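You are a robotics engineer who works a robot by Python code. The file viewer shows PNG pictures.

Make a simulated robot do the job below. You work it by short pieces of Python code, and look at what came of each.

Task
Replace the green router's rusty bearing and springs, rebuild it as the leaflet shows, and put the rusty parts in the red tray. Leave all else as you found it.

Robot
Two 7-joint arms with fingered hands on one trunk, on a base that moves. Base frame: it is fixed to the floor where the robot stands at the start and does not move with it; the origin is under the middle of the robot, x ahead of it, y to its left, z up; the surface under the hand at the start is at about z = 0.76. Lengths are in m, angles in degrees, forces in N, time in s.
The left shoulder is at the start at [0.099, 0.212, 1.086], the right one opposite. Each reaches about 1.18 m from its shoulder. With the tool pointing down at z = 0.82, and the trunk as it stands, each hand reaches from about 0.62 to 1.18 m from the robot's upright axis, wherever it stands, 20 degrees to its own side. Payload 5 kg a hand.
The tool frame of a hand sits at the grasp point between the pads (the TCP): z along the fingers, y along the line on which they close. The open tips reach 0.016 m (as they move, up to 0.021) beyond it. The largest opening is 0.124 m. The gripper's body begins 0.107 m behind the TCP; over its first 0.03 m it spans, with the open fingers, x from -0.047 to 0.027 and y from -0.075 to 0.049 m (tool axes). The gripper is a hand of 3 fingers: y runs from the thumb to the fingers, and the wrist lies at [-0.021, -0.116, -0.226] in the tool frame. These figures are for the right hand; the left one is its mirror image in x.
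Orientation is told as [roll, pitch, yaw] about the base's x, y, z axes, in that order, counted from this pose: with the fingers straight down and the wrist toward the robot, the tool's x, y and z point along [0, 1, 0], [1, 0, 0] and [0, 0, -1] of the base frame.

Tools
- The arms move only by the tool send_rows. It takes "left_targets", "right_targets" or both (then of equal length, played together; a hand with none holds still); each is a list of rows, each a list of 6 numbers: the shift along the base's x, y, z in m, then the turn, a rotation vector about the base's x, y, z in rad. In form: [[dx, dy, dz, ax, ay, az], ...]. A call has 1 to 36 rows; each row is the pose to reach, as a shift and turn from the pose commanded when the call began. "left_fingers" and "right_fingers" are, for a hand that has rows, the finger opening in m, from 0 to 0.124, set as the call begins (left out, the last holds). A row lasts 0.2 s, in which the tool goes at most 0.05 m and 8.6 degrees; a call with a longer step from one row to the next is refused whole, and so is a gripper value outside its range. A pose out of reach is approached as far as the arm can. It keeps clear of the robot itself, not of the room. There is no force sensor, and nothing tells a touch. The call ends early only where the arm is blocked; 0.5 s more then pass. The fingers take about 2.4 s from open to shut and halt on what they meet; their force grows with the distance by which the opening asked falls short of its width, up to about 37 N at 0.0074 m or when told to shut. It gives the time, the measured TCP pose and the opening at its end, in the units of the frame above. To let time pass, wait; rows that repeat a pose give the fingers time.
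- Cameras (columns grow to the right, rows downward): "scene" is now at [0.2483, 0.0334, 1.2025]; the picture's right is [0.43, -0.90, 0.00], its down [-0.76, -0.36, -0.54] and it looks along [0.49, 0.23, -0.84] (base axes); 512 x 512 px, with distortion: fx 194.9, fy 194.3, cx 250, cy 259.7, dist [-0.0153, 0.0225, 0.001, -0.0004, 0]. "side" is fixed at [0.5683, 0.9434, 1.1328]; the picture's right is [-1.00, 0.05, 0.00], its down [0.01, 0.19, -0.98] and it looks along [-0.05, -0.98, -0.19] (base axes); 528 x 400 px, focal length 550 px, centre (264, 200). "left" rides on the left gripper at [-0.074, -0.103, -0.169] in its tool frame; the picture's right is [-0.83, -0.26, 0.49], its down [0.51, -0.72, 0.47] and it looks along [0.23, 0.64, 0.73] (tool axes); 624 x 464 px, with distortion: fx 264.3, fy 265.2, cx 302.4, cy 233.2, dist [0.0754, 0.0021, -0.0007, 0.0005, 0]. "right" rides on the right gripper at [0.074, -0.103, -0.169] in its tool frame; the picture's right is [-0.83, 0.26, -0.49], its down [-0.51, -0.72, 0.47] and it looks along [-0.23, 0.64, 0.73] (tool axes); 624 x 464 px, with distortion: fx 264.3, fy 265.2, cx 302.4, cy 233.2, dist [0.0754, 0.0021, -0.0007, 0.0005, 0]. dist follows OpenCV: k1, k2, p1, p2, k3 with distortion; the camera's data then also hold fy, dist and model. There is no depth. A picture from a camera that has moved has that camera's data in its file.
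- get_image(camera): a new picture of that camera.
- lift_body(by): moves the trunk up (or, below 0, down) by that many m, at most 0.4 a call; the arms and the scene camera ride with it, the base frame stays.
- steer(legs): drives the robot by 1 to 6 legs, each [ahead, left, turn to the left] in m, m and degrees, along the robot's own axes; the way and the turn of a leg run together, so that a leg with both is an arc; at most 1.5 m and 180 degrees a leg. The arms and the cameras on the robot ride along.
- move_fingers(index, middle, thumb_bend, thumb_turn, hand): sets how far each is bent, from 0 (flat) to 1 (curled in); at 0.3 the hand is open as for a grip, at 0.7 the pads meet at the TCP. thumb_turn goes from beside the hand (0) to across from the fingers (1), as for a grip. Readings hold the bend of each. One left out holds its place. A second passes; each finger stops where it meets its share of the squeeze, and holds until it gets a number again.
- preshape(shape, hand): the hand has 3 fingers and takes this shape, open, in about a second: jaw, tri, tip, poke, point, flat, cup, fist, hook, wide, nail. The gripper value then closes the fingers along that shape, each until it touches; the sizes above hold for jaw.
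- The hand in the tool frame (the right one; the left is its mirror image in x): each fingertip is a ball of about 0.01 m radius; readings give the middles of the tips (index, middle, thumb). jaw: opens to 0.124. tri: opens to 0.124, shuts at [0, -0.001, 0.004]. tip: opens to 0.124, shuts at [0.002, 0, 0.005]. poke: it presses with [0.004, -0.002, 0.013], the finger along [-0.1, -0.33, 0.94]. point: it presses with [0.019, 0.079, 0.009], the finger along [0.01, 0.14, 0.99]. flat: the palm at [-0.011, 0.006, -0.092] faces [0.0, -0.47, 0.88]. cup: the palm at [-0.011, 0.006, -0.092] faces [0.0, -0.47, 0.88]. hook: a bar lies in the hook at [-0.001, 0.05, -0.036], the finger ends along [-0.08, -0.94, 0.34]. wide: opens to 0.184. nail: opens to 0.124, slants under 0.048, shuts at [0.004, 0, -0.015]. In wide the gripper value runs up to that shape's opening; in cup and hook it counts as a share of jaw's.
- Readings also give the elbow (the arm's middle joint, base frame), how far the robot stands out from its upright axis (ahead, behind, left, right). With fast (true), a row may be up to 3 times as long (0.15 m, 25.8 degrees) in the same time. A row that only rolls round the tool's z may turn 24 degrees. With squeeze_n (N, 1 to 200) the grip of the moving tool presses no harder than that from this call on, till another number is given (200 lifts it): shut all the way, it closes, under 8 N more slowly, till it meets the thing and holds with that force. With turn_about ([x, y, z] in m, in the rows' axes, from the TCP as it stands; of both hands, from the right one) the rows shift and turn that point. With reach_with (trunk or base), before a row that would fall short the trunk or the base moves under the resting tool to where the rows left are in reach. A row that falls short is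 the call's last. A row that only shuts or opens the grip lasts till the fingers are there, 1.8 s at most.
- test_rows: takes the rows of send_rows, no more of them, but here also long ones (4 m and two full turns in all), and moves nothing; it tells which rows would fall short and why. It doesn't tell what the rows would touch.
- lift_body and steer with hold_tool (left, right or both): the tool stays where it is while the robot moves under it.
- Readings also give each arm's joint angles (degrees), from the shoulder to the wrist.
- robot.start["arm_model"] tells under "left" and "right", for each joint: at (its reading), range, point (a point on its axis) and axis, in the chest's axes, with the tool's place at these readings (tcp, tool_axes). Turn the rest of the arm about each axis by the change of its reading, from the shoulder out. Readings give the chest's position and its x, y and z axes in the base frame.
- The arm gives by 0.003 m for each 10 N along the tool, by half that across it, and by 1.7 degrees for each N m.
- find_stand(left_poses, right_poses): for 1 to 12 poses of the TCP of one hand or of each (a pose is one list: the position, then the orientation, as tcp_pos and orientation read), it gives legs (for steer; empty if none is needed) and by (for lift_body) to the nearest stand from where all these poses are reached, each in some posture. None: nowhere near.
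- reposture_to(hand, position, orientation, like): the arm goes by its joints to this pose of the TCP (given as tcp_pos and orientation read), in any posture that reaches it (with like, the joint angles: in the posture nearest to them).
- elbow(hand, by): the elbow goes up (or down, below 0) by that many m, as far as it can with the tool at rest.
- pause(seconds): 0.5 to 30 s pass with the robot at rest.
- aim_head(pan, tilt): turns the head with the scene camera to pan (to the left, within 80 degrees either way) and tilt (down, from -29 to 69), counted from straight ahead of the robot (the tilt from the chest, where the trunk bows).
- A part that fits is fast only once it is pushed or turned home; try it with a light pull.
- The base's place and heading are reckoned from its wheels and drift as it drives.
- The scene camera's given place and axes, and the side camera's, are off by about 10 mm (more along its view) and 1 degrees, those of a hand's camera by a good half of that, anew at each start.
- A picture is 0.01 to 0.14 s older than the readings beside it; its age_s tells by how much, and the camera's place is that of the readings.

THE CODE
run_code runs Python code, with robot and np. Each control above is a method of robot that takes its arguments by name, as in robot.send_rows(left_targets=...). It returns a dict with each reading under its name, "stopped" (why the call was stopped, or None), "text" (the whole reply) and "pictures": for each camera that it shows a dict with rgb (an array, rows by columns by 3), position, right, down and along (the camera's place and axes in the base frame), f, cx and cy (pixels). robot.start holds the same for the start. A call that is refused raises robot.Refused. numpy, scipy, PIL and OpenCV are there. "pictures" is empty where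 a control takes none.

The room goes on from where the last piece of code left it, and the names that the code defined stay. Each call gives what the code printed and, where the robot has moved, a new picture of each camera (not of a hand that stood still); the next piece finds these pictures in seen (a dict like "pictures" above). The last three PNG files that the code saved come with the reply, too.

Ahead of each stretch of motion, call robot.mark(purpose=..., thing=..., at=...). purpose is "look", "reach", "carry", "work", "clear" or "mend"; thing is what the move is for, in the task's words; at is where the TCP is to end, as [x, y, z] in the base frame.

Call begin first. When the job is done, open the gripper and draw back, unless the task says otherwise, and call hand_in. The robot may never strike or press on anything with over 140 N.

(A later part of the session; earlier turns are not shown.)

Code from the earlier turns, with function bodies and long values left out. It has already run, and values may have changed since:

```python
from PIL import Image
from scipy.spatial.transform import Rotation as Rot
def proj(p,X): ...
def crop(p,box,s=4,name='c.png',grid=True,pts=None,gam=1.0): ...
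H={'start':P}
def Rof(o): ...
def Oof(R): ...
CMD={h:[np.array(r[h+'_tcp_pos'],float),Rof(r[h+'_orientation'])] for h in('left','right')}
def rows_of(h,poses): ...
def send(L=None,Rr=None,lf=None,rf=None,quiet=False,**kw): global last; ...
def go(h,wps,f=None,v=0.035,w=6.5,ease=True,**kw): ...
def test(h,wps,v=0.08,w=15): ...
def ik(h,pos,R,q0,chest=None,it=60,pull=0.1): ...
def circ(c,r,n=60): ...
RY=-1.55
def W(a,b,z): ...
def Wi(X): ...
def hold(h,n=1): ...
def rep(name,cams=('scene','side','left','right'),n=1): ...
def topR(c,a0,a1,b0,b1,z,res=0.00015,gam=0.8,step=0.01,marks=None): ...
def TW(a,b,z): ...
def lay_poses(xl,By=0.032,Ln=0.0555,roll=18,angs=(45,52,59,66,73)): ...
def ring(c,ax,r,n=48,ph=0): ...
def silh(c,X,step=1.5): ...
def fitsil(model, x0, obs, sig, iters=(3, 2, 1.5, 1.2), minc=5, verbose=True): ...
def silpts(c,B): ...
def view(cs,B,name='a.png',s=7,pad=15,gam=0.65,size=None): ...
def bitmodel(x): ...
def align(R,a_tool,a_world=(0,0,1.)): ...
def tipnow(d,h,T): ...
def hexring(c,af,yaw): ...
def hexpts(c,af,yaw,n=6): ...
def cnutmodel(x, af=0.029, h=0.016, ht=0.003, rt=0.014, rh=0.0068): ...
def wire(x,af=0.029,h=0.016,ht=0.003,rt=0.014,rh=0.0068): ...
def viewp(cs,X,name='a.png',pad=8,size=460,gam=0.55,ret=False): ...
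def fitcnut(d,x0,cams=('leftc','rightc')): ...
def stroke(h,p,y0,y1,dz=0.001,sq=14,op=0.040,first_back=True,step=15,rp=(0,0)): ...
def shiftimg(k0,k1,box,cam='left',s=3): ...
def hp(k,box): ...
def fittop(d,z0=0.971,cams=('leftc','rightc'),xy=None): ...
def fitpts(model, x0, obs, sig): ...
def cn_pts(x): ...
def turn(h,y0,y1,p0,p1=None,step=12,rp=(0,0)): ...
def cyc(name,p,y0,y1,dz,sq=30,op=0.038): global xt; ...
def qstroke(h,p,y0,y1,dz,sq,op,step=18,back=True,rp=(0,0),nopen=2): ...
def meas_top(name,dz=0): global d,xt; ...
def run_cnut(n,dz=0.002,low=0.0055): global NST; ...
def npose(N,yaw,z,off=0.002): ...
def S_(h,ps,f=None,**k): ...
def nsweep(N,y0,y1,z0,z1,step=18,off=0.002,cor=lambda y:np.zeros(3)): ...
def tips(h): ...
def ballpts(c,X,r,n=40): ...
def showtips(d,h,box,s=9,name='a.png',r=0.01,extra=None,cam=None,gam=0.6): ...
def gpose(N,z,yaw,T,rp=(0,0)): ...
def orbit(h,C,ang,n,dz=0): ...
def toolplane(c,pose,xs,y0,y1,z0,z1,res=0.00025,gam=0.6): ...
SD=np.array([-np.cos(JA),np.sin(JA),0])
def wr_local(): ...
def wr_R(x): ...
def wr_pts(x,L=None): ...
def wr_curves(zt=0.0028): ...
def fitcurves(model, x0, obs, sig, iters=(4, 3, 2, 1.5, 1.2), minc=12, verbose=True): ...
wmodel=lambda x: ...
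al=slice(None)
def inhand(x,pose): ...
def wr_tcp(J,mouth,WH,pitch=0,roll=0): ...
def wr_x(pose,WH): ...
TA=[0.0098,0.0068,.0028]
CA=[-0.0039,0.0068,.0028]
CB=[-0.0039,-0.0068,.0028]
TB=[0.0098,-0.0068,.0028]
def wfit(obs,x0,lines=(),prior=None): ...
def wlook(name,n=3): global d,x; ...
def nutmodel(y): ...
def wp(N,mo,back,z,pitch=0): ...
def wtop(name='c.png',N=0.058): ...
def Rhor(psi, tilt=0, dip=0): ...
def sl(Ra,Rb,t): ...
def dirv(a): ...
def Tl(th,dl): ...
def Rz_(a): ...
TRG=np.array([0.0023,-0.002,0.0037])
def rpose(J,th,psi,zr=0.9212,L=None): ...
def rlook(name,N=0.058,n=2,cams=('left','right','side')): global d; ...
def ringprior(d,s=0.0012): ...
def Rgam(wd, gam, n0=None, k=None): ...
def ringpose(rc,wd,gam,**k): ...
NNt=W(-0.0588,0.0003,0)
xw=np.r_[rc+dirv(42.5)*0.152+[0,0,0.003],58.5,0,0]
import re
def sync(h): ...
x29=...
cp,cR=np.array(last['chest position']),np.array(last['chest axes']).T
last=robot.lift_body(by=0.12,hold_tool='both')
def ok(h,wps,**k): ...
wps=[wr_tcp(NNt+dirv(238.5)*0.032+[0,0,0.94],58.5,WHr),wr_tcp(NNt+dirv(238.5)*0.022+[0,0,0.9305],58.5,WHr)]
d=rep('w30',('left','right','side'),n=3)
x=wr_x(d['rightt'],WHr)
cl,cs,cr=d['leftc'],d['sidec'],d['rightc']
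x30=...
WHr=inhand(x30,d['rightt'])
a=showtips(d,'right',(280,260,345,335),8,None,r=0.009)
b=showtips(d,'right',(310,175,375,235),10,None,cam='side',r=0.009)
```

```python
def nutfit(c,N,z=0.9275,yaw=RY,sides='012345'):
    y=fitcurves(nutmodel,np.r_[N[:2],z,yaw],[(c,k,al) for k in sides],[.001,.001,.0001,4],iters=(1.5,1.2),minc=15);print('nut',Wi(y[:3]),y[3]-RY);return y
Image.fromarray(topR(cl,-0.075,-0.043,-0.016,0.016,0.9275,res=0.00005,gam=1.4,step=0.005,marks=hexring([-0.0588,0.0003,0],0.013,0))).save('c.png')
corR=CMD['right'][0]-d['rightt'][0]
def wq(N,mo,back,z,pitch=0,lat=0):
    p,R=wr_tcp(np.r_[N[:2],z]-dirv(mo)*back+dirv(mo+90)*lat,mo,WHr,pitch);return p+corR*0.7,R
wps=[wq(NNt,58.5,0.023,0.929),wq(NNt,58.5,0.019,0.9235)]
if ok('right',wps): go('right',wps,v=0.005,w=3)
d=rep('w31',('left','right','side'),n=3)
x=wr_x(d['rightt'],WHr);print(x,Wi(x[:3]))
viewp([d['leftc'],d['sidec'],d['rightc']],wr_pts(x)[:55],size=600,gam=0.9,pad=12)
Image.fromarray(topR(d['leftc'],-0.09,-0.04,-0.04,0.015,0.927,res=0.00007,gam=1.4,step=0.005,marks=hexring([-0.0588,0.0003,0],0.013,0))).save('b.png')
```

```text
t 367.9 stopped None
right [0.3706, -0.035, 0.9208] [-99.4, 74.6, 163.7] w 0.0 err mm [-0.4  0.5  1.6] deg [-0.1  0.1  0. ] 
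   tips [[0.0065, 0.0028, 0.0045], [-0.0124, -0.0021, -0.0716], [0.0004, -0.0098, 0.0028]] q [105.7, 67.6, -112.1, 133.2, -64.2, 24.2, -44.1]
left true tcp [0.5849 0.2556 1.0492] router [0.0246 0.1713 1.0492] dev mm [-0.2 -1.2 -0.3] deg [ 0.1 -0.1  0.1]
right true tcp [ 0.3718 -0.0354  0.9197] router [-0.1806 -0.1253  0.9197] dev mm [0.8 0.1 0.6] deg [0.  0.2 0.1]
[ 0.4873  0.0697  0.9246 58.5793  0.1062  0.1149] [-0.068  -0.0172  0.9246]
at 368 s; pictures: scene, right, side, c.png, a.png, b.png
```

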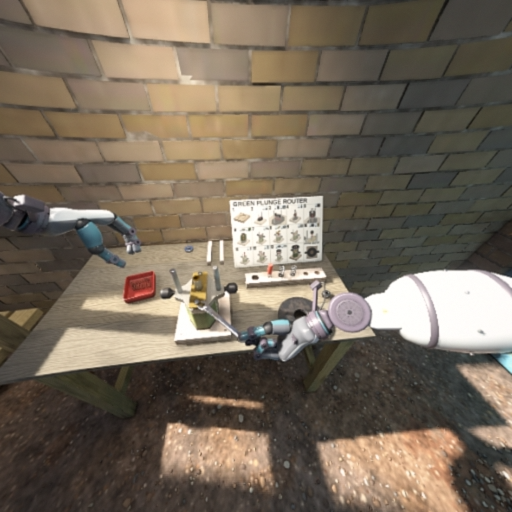

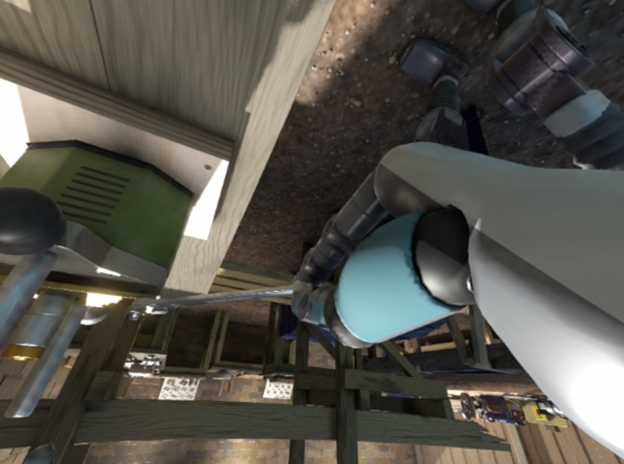

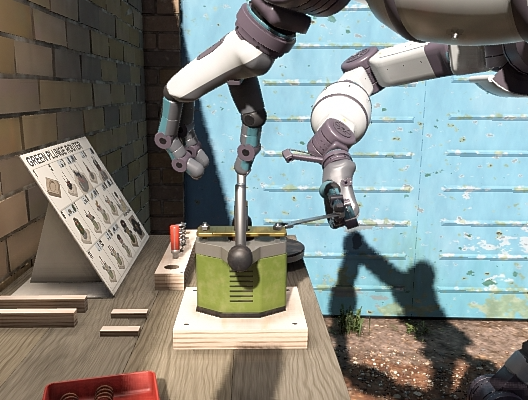

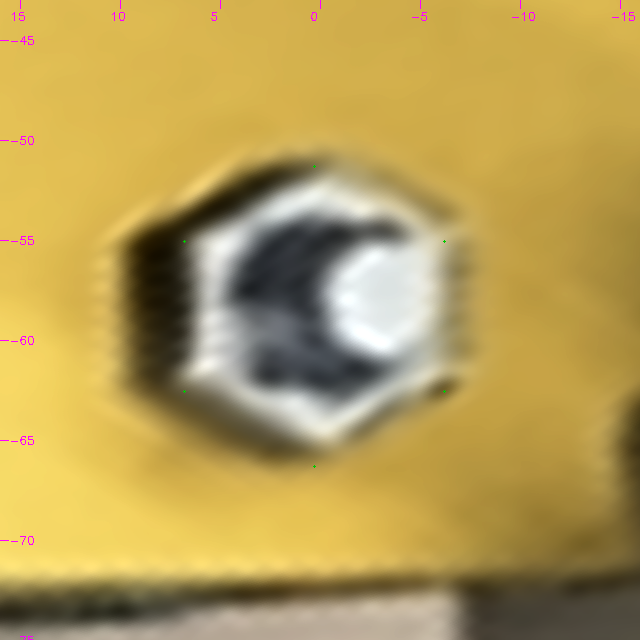

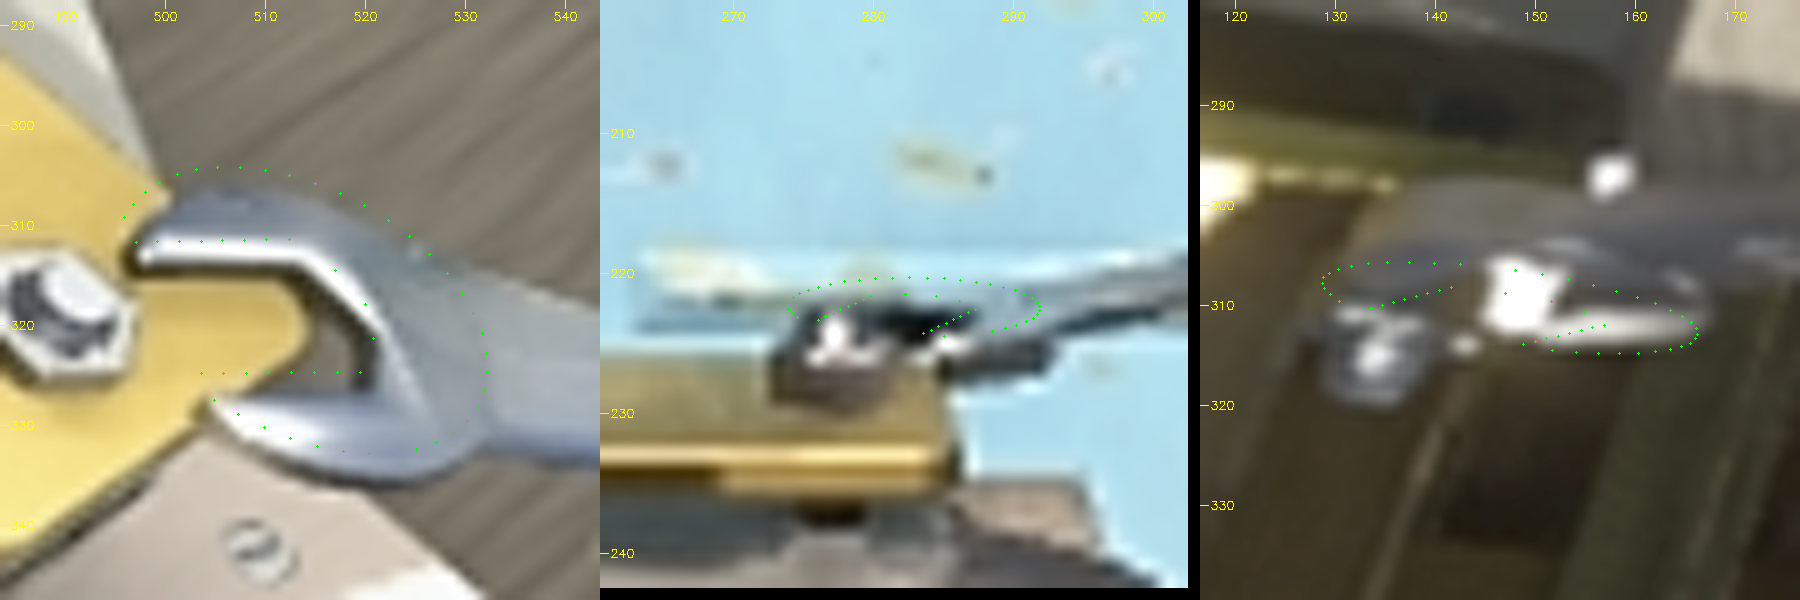

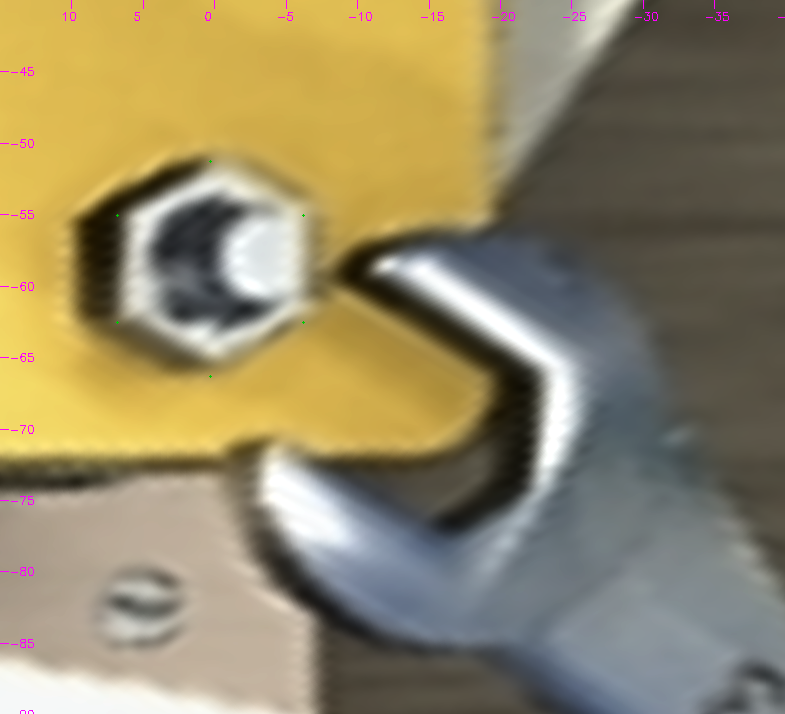

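```python
cl,cs,cr=d['leftc'],d['sidec'],d['rightc']
def fromtop(c,a,b,z=0.927): return tuple(proj(c,W(a,b,z))[0])
x31=wfit([(cl,fromtop(cl,-0.0586,-0.011),TB,.5),(cl,fromtop(cl,-0.0658,-0.023),CB,.6),(cl,fromtop(cl,-0.0775,-0.0151),CA,.6),(cl,fromtop(cl,-0.0712,-0.004),TA,.5),(cs,(284.8,224.7),TA,.7),(cs,(285,227.6),[0.0098,0.0068,-.0028],.5),(cs,(291,227),[-0.0015,0.0145,-.0028],.7)],x,
  prior=lambda x:np.r_[ringprior(d)(x),x[5]/5])
print(Wi(x31[:3]),x31[3]-RY)
NNt=W(-0.0583,0.0001,0)
v=x31[:3]-NNt;print('along',v@dirv(58.5),'lat',v@dirv(148.5))
WHr=inhand(x31,d['rightt']);corR=CMD['right'][0]-d['rightt'][0]
rows=[wq(NNt,58.3,0.0185,0.9245),wq(NNt,58.3,0.017,0.9238)]+[wq(NNt,58.3,b,0.9236) for b in(0.014,0.011,0.008,0.005,0.003)]
print([np.round((r[0]-CMD['right'][0])*1e3,1) for r in rows[:2]],np.degrees(Rot.from_matrix(rows[0][1]@CMD['right'][1].T).as_rotvec()))
send(Rr=rows)
rlook('w32',-0.058)
Image.fromarray(topR(d['leftc'],-0.09,-0.04,-0.04,0.015,0.927,res=0.00007,gam=1.4,step=0.005,marks=hexring([-0.0583,0.0001,0],0.013,0))).save('a.png')
```

```text
[ 0.4857  0.0718  0.9256 59.353  -0.3565 -3.039 ] [ 0.3  0.7 -0.4 -0.2  1.  -0.5 -1.1 -0.3  0.2 -0.5 -0.6  0.2  1.4 -0.1 -0.3 -0.3 -0.1 -0.6]
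[-0.0696 -0.0151  0.9256] 60.903006283820666
along -0.018847052955267722 lat 0.002223352473481716
[array([0.1, 1.5, 0.1]), array([ 0.9,  2.8, -0.6])] [ 2.0025  2.4816 -0.9617]
t 369.8 stopped None
right [0.3765, -0.0224, 0.9182] [-103.2, 71.6, 158.8] w 0.0 err mm [-2.7 -1.6 -0.2] deg [-0.1  0.2 -0.3] 
   tips [[0.0041, 0.0044, 0.0037], [-0.0124, -0.0021, -0.0716], [-0.0008, -0.0089, 0.0017]] q [103.5, 65.7, -110.6, 131.8, -60.8, 22.8, -44.7]
left true tcp [0.5847 0.2549 1.0499] router [0.0244 0.1706 1.0499] dev mm [-0.4 -1.8  0.4] deg [ 0.1 -0.1  0. ]
right true tcp [ 0.3774 -0.0227  0.9164] router [-0.1753 -0.1125  0.9164] dev mm [-1.8 -1.9 -2. ] deg [-0.   0.1 -0.3]
ring [ 0.3808 -0.0196  0.9179] L 0.158 theta -137.8
at 370 s; pictures: scene, right, side, b.png, a.png
```

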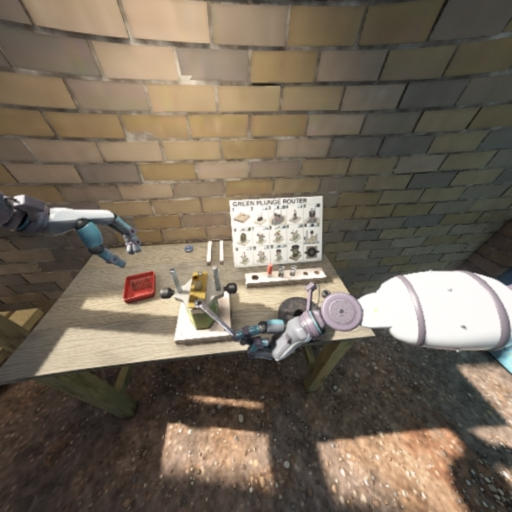

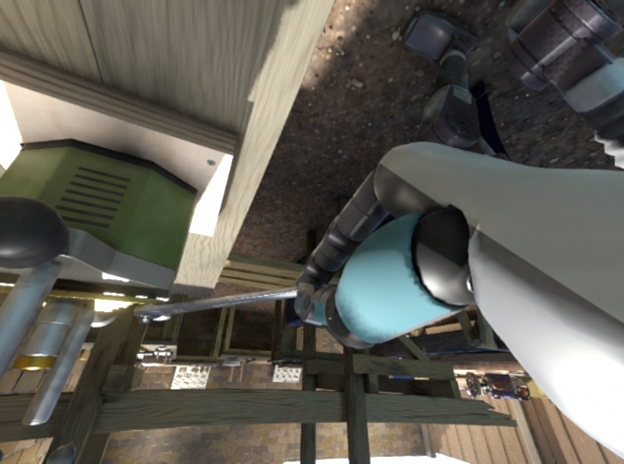

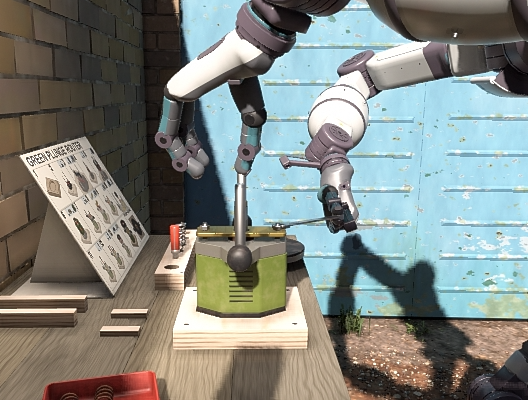

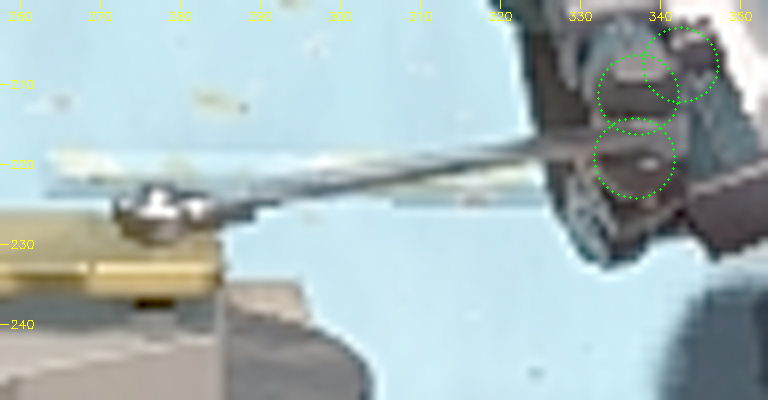

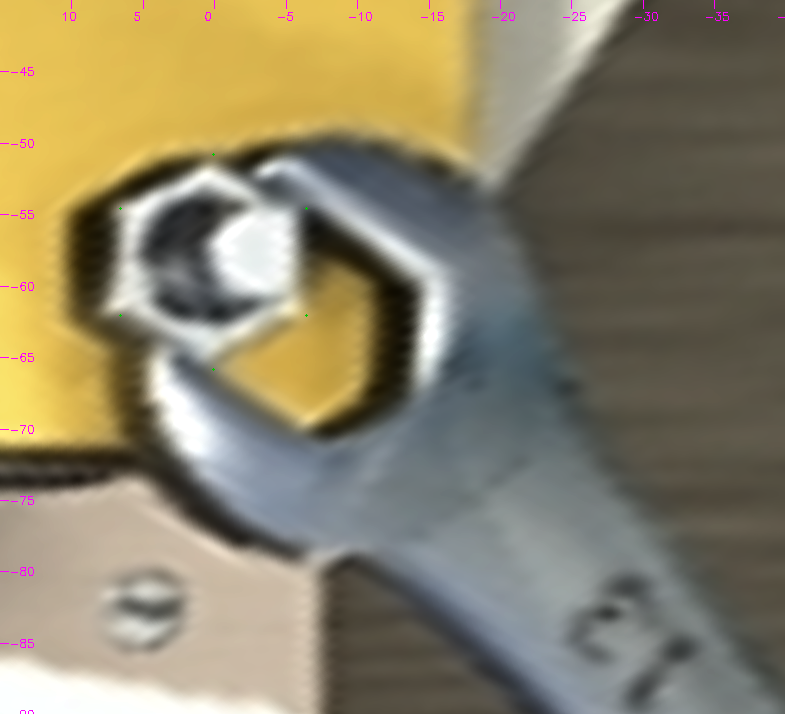

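```python
rows=[wq(NNt,59.3,0.0035,0.9246),wq(NNt,60.5,0.003,0.9252),wq(NNt,61.5,0.002,0.9255),wq(NNt,61.5,0.0,0.9255),wq(NNt,60.5,-0.0015,0.9255)]
send(Rr=rows)
def wtopN(name='a.png'): Image.fromarray(topR(d['leftc'],-0.09,-0.04,-0.04,0.015,0.927,res=0.00007,gam=1.4,step=0.005,marks=hexring([-0.0583,0.0001,0],0.013,0))).save(name)
rlook('w33',-0.058);wtopN()
```

```text
t 371.4 stopped None
right [0.3833, -0.0234, 0.9212] [-102.7, 72.0, 161.5] w 0.0 err mm [-2.4 -2.   0.9] deg [-0.3 -0.2 -0.3] 
   tips [[0.0041, 0.0044, 0.0037], [-0.0124, -0.0021, -0.0716], [-0.0008, -0.0089, 0.0017]] q [104.9, 65.4, -110.0, 130.7, -57.4, 25.8, -48.0]
left true tcp [0.5847 0.2553 1.0503] router [0.0244 0.171  1.0503] dev mm [-0.4 -1.4  0.8] deg [ 0.1 -0.1  0.1]
right true tcp [ 0.3849 -0.0254  0.9208] router [-0.1677 -0.1149  0.9208] dev mm [-0.7 -4.   0.5] deg [-0.3 -0.1 -0.3]
ring [ 0.3881 -0.0221  0.9222] L 0.1543 theta -135.2
at 371 s; pictures: scene, right, side, b.png, a.png
```

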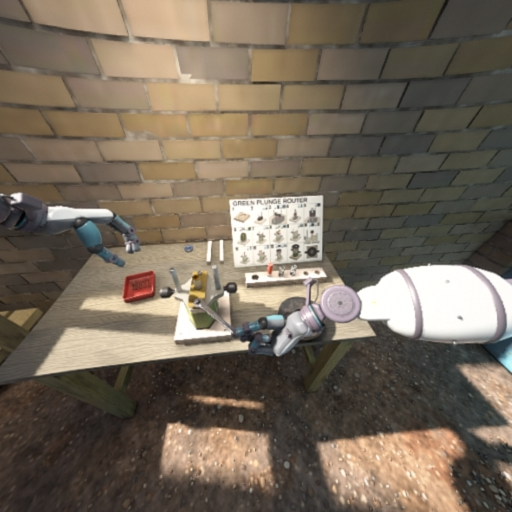

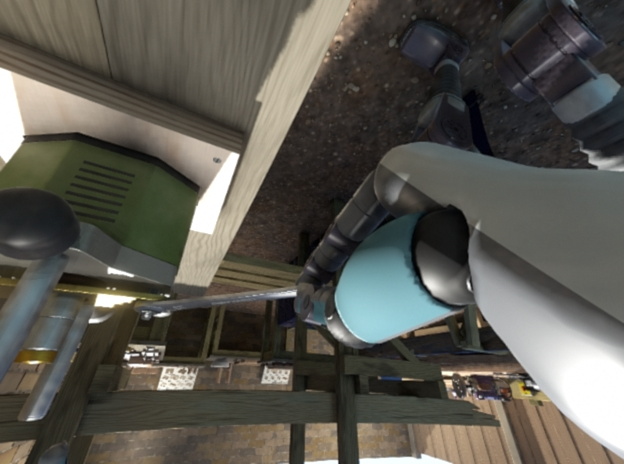

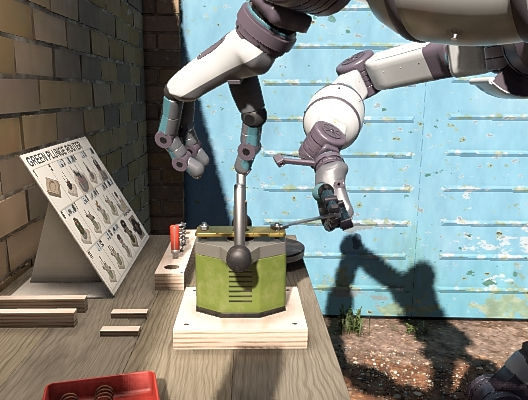

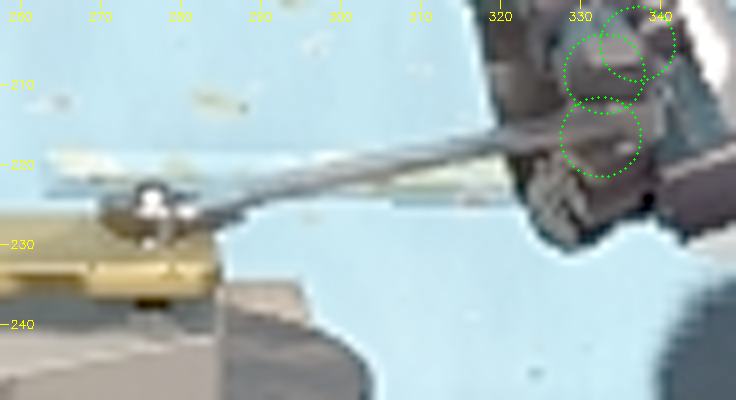

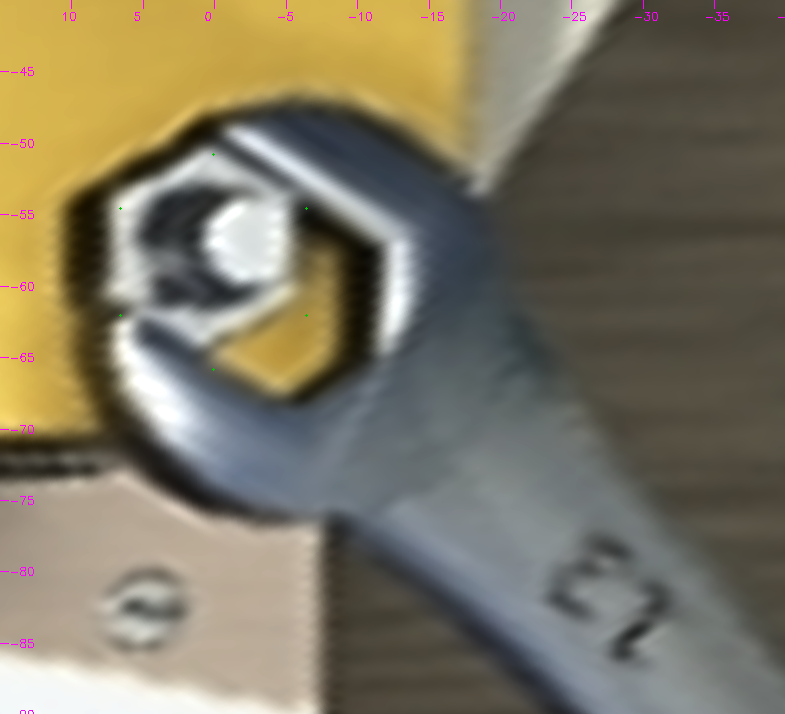

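```python
N0=np.array([-0.30,-1,-0.05]);KS=0.13
robot.mark(purpose='work',thing='near stud nut',at=[0.52,-0.065,0.92])
rows=[wq(NNt,60.0,-0.0035,0.9252),wq(NNt,61.5,-0.005,0.9252)]
print(Oof(rows[-1][1]),rows[-1][0]+rows[-1][1]@TRG-NNt)
def arcrow(N,th,psi,L,zr=0.921): 
    wd=th+180;return ringpose(np.r_[N[:2],zr]+dirv(th)*L,wd,(psi-wd+180)%360-180)
r2=[arcrow(NNt,-134+a,85+a*0.3,0.1485) for a in(1.5,3.5,6,9,12,15)]
print(np.degrees(Rot.from_matrix(r2[0][1]@rows[-1][1].T).as_rotvec()),(r2[0][0]-rows[-1][0])*1e3)
send(Rr=rows+r2)
rlook('w34',-0.058);wtopN()
```

```text
[-103.5451   71.7276  161.949 ] [-0.1051 -0.1036  0.9214]
[-1.7643 -5.2358 -0.5749] [ 4.8676 -5.9345 -0.6039]
t 373.6 stopped None
right [0.4207, -0.0487, 0.9188] [-104.2, 76.0, 164.8] w 0.0 err mm [-1.9 -2.  -0.6] deg [-0.2  0.2 -0.1] 
   tips [[0.0041, 0.0044, 0.0037], [-0.0124, -0.0021, -0.0716], [0.0016, -0.0094, 0.0032]] q [102.7, 65.5, -104.4, 124.2, -51.8, 34.4, -59.1]
left true tcp [0.5844 0.2548 1.0501] router [0.0241 0.1705 1.0501] dev mm [-0.7 -1.9  0.6] deg [ 0.1 -0.1  0. ]
right true tcp [ 0.4198 -0.0499  0.9185] router [-0.1322 -0.1385  0.9185] dev mm [-2.8 -3.2 -0.9] deg [-0.2  0.  -0.2]
ring [ 0.4226 -0.0464  0.9201] L 0.1527 theta -119.5
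at 374 s; pictures: scene, right, side, b.png, a.png
```

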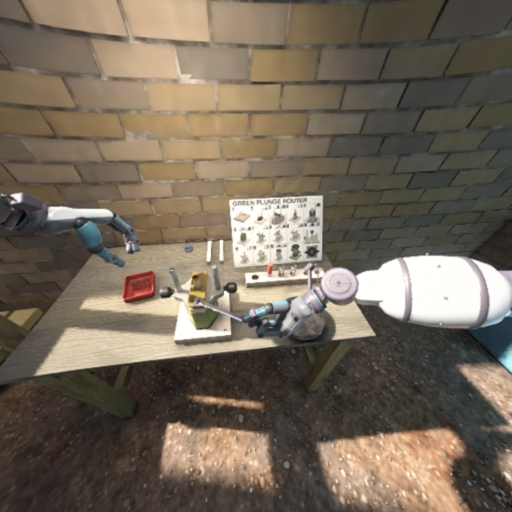

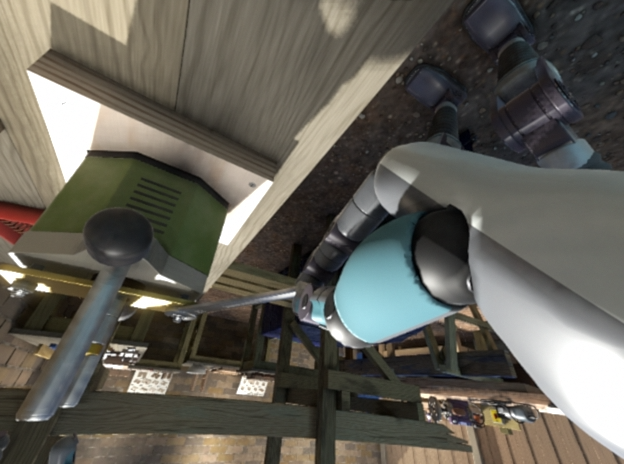

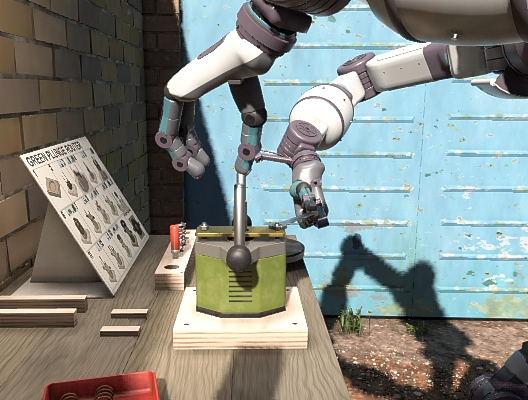

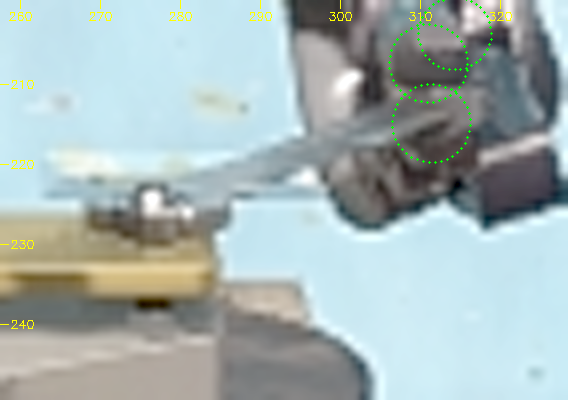

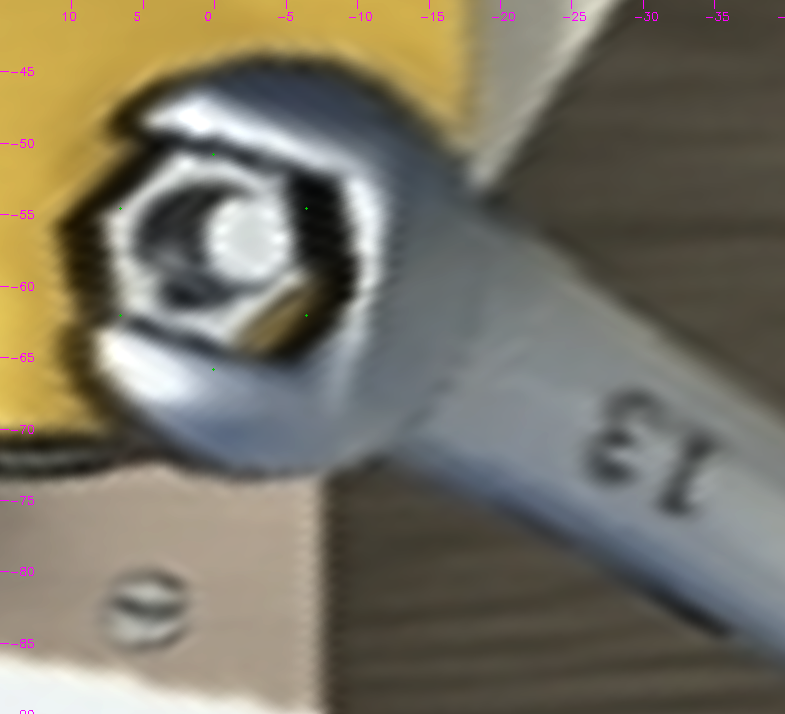

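```python
rows=[arcrow(NNt,t,89.5+(t+119)*0.15,0.1495) for t in np.linspace(-119,-82,10)[1:]]
t=robot.test_rows(right_targets=rows_of('right',rows))['text'];print(t)
if 'every row' in t: send(Rr=rows)
rlook('w35',-0.058);wtopN()
```

```text
every row is in reach
right fingertips at the last pose, as now bent (base frame): [[0.518, -0.061, 0.915], [0.511, -0.138, 0.92], [0.519, -0.062, 0.928]]
t 375.9 stopped None
right [0.5167, -0.0665, 0.9212] [-104.2, 72.6, 171.4] w 0.0 err mm [ 0.9 -1.3  1.7] deg [-0.1 -0.2 -0.2] 
   tips [[0.0043, 0.0028, 0.0047], [-0.0124, -0.0021, -0.0716], [0.001, -0.0096, 0.0027]] q [102.4, 57.6, -99.0, 105.4, -39.3, 52.3, -69.9]
left true tcp [0.5853 0.2554 1.0489] router [0.0249 0.1711 1.0489] dev mm [ 0.2 -1.4 -0.6] deg [ 0.1 -0.   0.1]
right true tcp [ 0.5165 -0.0674  0.92  ] router [-0.0351 -0.1534  0.92  ] dev mm [ 0.7 -2.2  0.5] deg [-0.1 -0.2 -0.2]
ring [ 0.5189 -0.0636  0.9215] L 0.1517 theta -82.0
at 376 s; pictures: scene, right, side, b.png, a.png
```

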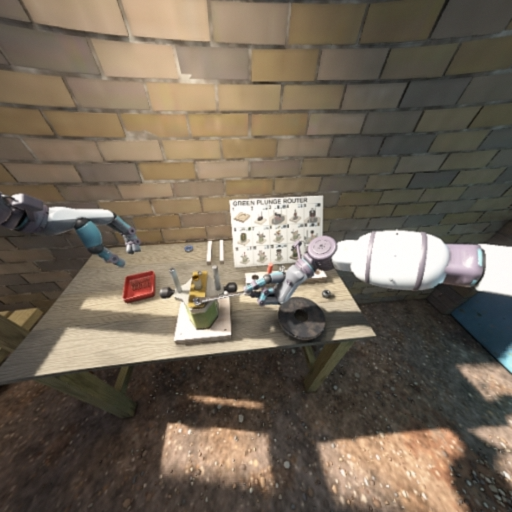

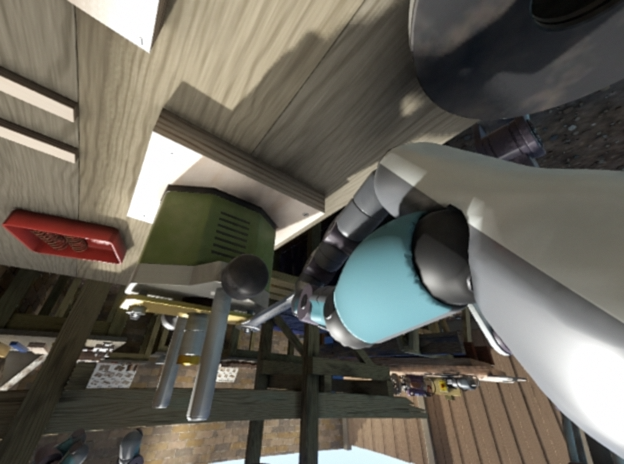

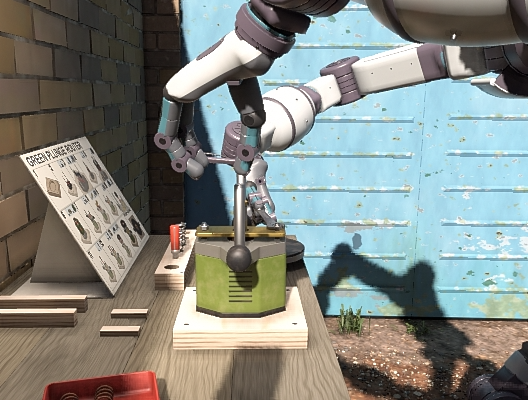

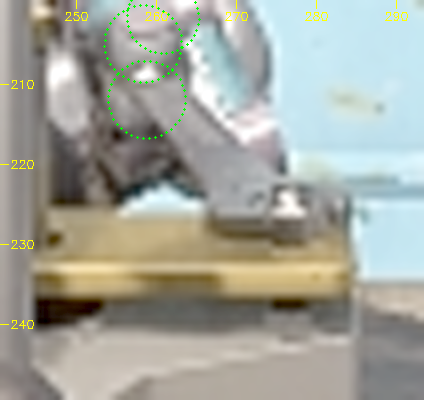

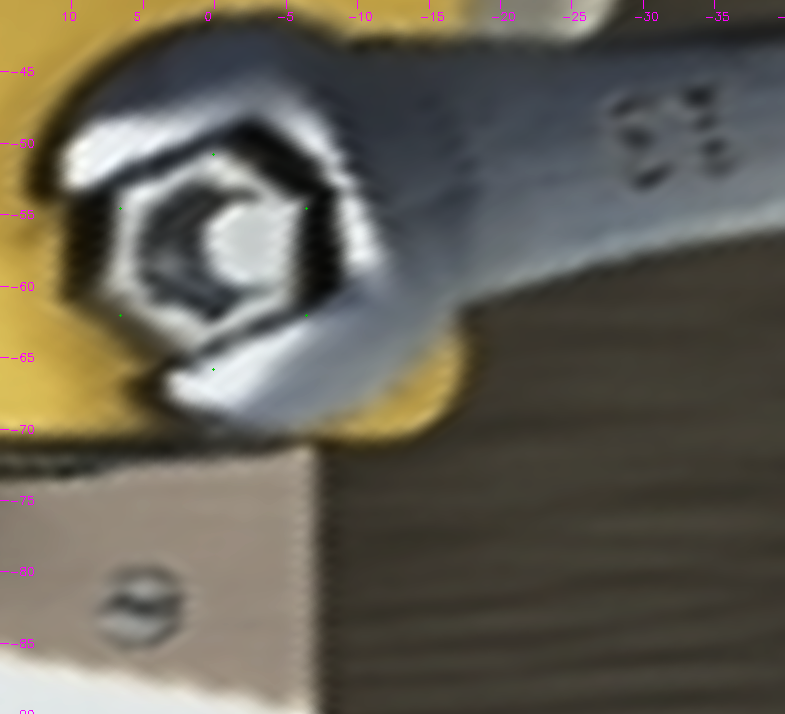

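```python
bk=dirv(-66);p0,R0_=CMD['right']
WAIT=ringpose([0.56,-0.23,0.945],97,0)
robot.mark(purpose='clear',thing='wrench',at=[float(v) for v in WAIT[0]])
wps=[(p0+bk*0.018+[0,0,0.001],R0_,0.007),(p0+bk*0.03+[0,0,0.008],R0_,0.012),(p0+[0.01,-0.08,0.028],R0_),(WAIT[0],R0_)]
if ok('right',wps): go('right',wps,v=0.03)
send(Rr=hold('right',1),squeeze_n=14,quiet=True)
NFt=W(0.0586,0.0003,0)
robot.mark(purpose='reach',thing='far stud nut',at=[float(v) for v in NFt+[0,0,0.935]])
last=robot.preshape(shape='poke',hand='left');print(last['left_fingertips'],last['left_bend'])
d=rep('p0',('left','right','side'),n=2)
showtips(d,'left',(130,40,300,200),6,'a.png',cam='side',r=0.009)
showtips(d,'left',(200,170,380,350),5,'b.png',r=0.009)
crop(d['side'],(185,205,295,245),10,'c.png',gam=0.8)
```

```text
t 378.5 stopped None
right [0.5575, -0.233, 0.9443] [-104.1, 72.4, 171.5] w 0.0 err mm [-0.2  0.9  0.8] deg [-0.1  0.  -0.2] 
   tips [[0.0037, 0.0041, 0.0043], [-0.0124, -0.0021, -0.0716], [0.0031, -0.0085, 0.0025]] q [104.4, 65.5, -97.0, 92.8, -33.8, 71.0, -80.2]
[[-0.004, 0.0037, 0.0037], [0.013, -0.0039, -0.0509], [-0.0142, -0.0015, -0.0449]] [0.71, 0.9, 1.0, 0.94]
left true tcp [0.5851 0.2558 1.0497] router [0.0248 0.1715 1.0497] dev mm [ 0.  -1.   0.2] deg [ 0.1 -0.1  0. ]
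right true tcp [ 0.5577 -0.2337  0.944 ] router [ 0.0106 -0.3185  0.944 ] dev mm [0.  0.3 0.6] deg [-0.1 -0.  -0.3]
at 381 s; pictures: scene, right, left, side, a.png, b.png, c.png
```

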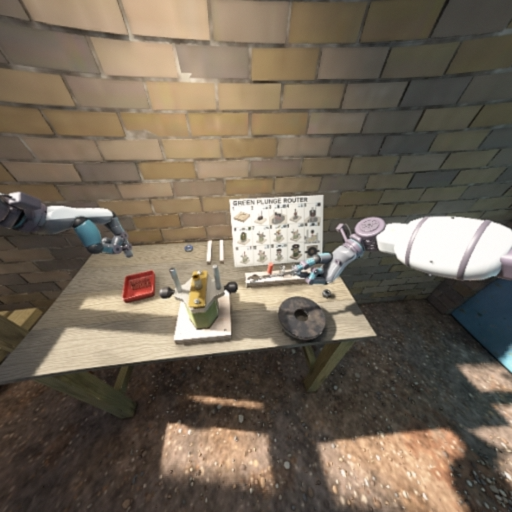

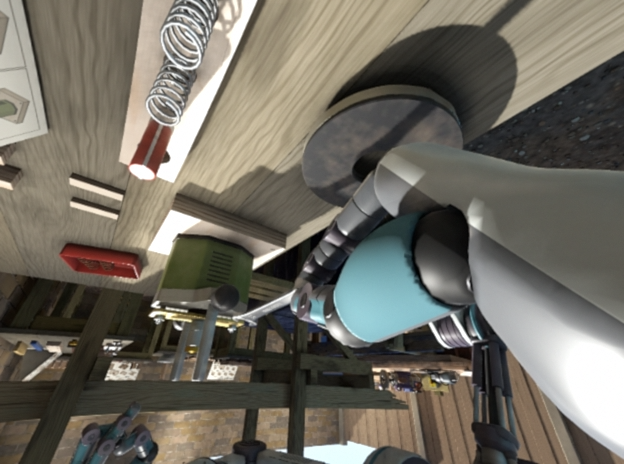

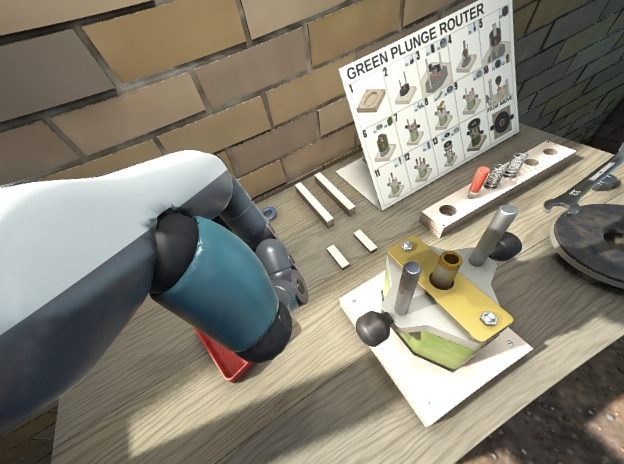

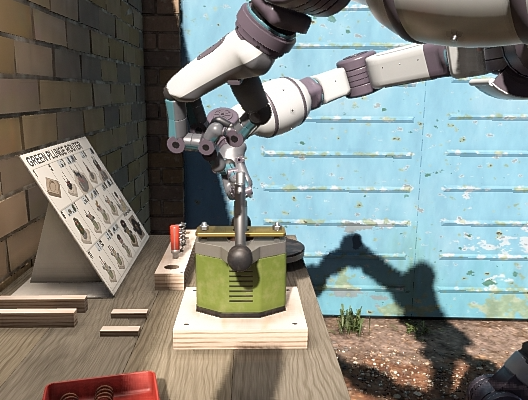

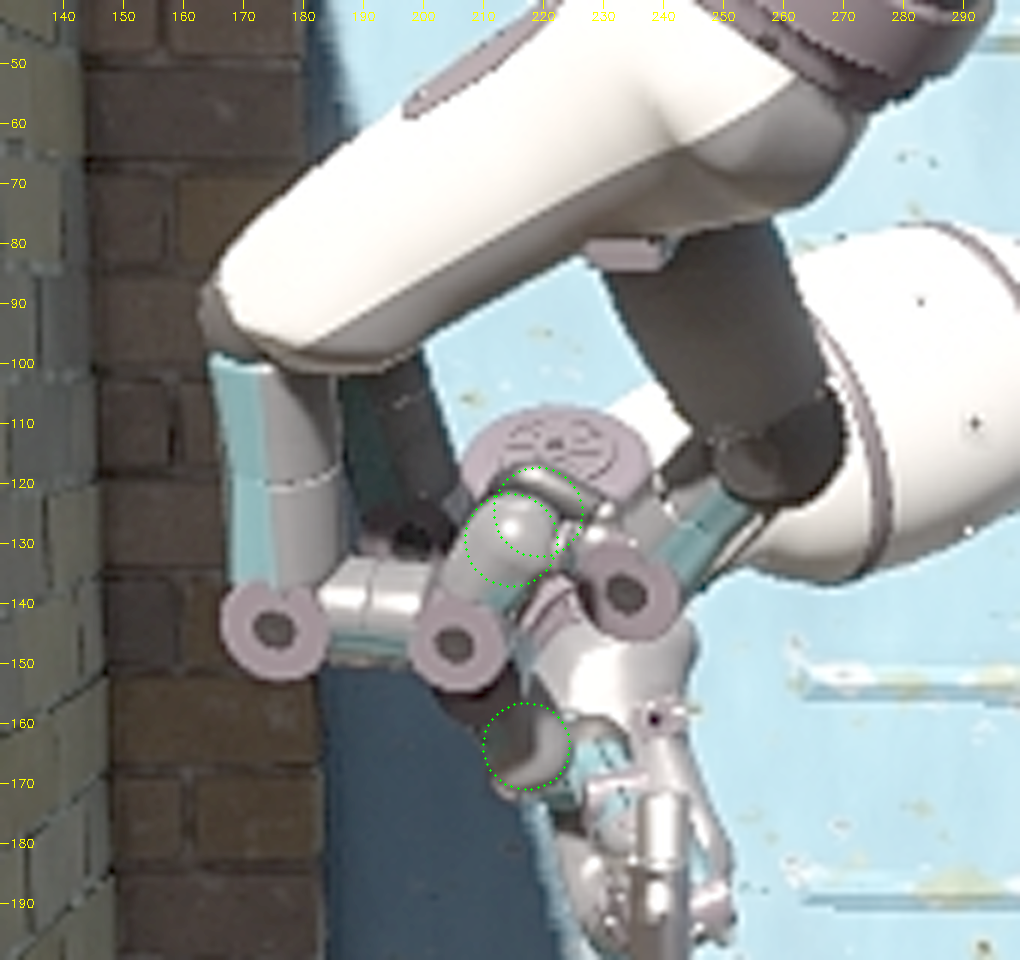

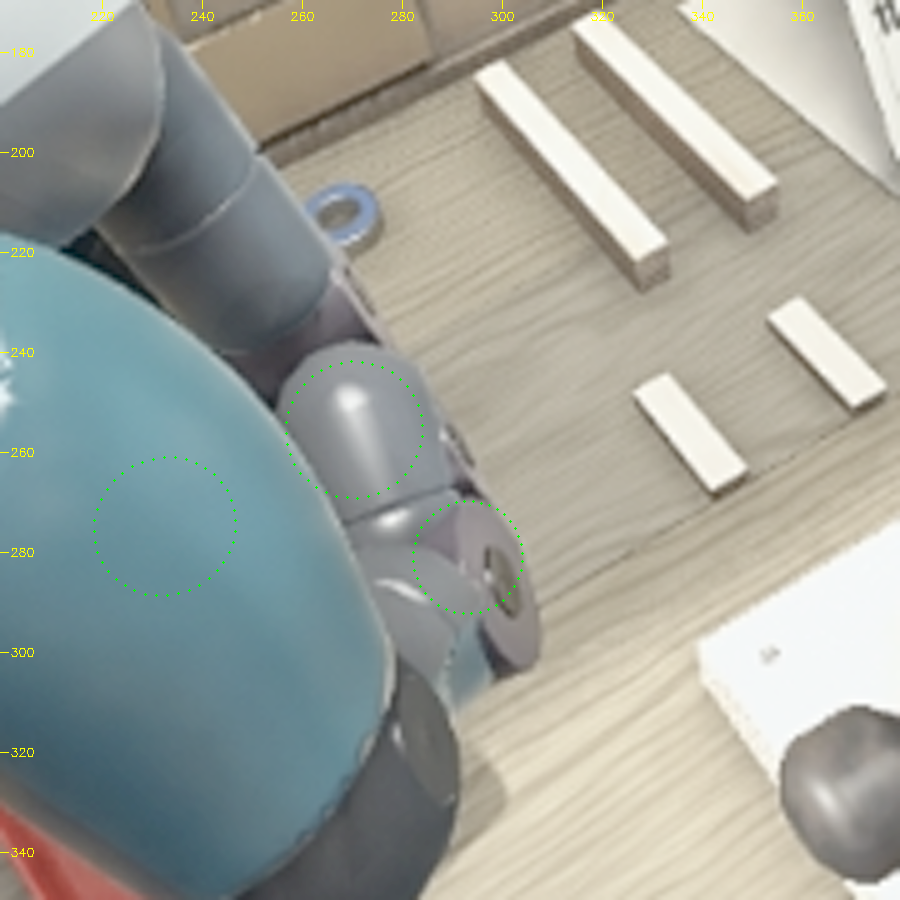

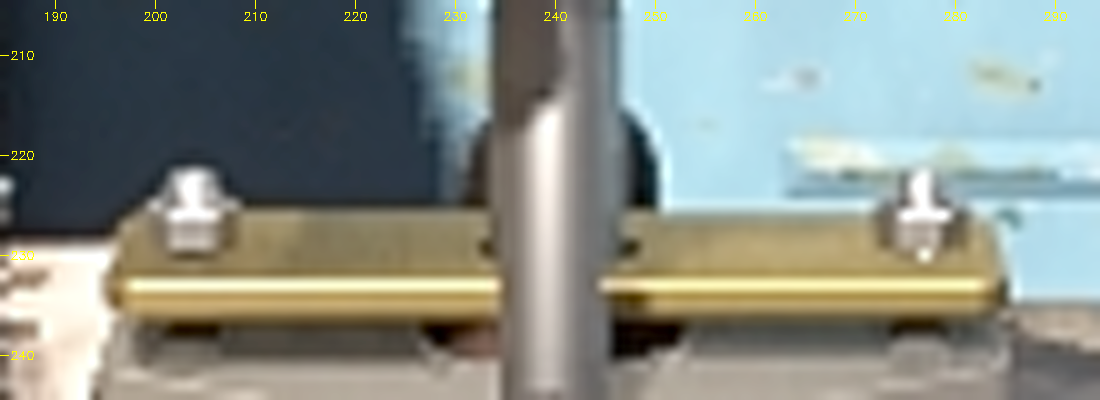

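```python
TP=np.array([-0.004,0.0037,0.0037])
def ppose(N,r,ang,z,yaw,c=np.zeros(3)):
    R=Rof([0,-25,yaw]);return np.r_[N[:2],z]+dirv(ang)*r-R@TP+c,R
pa=ppose(NFt,0.02,-100,0.9325,-100)
wps=[(pa[0]+[0.005,0.07,0.11],[-5,-20,-75]),(pa[0]+[0.004,0.0,0.06],pa[1]),(pa[0]+[0,0,0.015],pa[1]),(pa[0],pa[1],0.008)]
if ok('left',wps): go('left',wps,v=0.03,w=7.5)
def plook(name,N=0.058,n=2):
    global d
    d=rep(name,('left','side'),n=n);pp,R=d['leftt'];t=pp+R@np.array(last['left_fingertips'][0]);print('tip',Wi(t),'tool',last['left_fingertips'][0])
    ex=np.vstack([hexring(W(N,0,0.9275),0.013,RY),circ(W(N,0,0.933),0.004,12)])
    m=proj(d['leftc'],W(N,0,0.928))[0].astype(int);a=showtips(d,'left',(m[0]-35,m[1]-35,m[0]+35,m[1]+35),9,None,r=0.009,extra=ex)
    m=proj(d['sidec'],W(N,0,0.928))[0].astype(int);b=showtips(d,'left',(m[0]-21,m[1]-28,m[0]+21,m[1]+14),15,None,cam='side',r=0.009,gam=0.8)
    Image.fromarray(np.hstack([a,b])).save('a.png');return t
t=plook('p1')
```

```text
t 384.6 stopped None
left [0.6148, 0.0676, 0.9354] [0.1, -24.9, -100.1] w 0.0 err mm [-0.8 -0.6  1.1] deg [ 0.1 -0.1 -0.1] 
   tips [[-0.0041, 0.0023, 0.004], [0.0134, -0.0033, -0.0569], [-0.008, -0.0041, -0.0498]] q [90.8, 45.0, -69.8, 89.4, 129.6, -63.3, -73.5]
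left true tcp [0.6149 0.0665 0.9338] router [ 0.0596 -0.0169  0.9338] dev mm [-0.7 -1.7 -0.5] deg [ 0.1 -0.2  0. ]
tip [ 0.055  -0.02    0.9311] tool [-0.0041, 0.0023, 0.004]
at 385 s; pictures: scene, left, side, a.png
```

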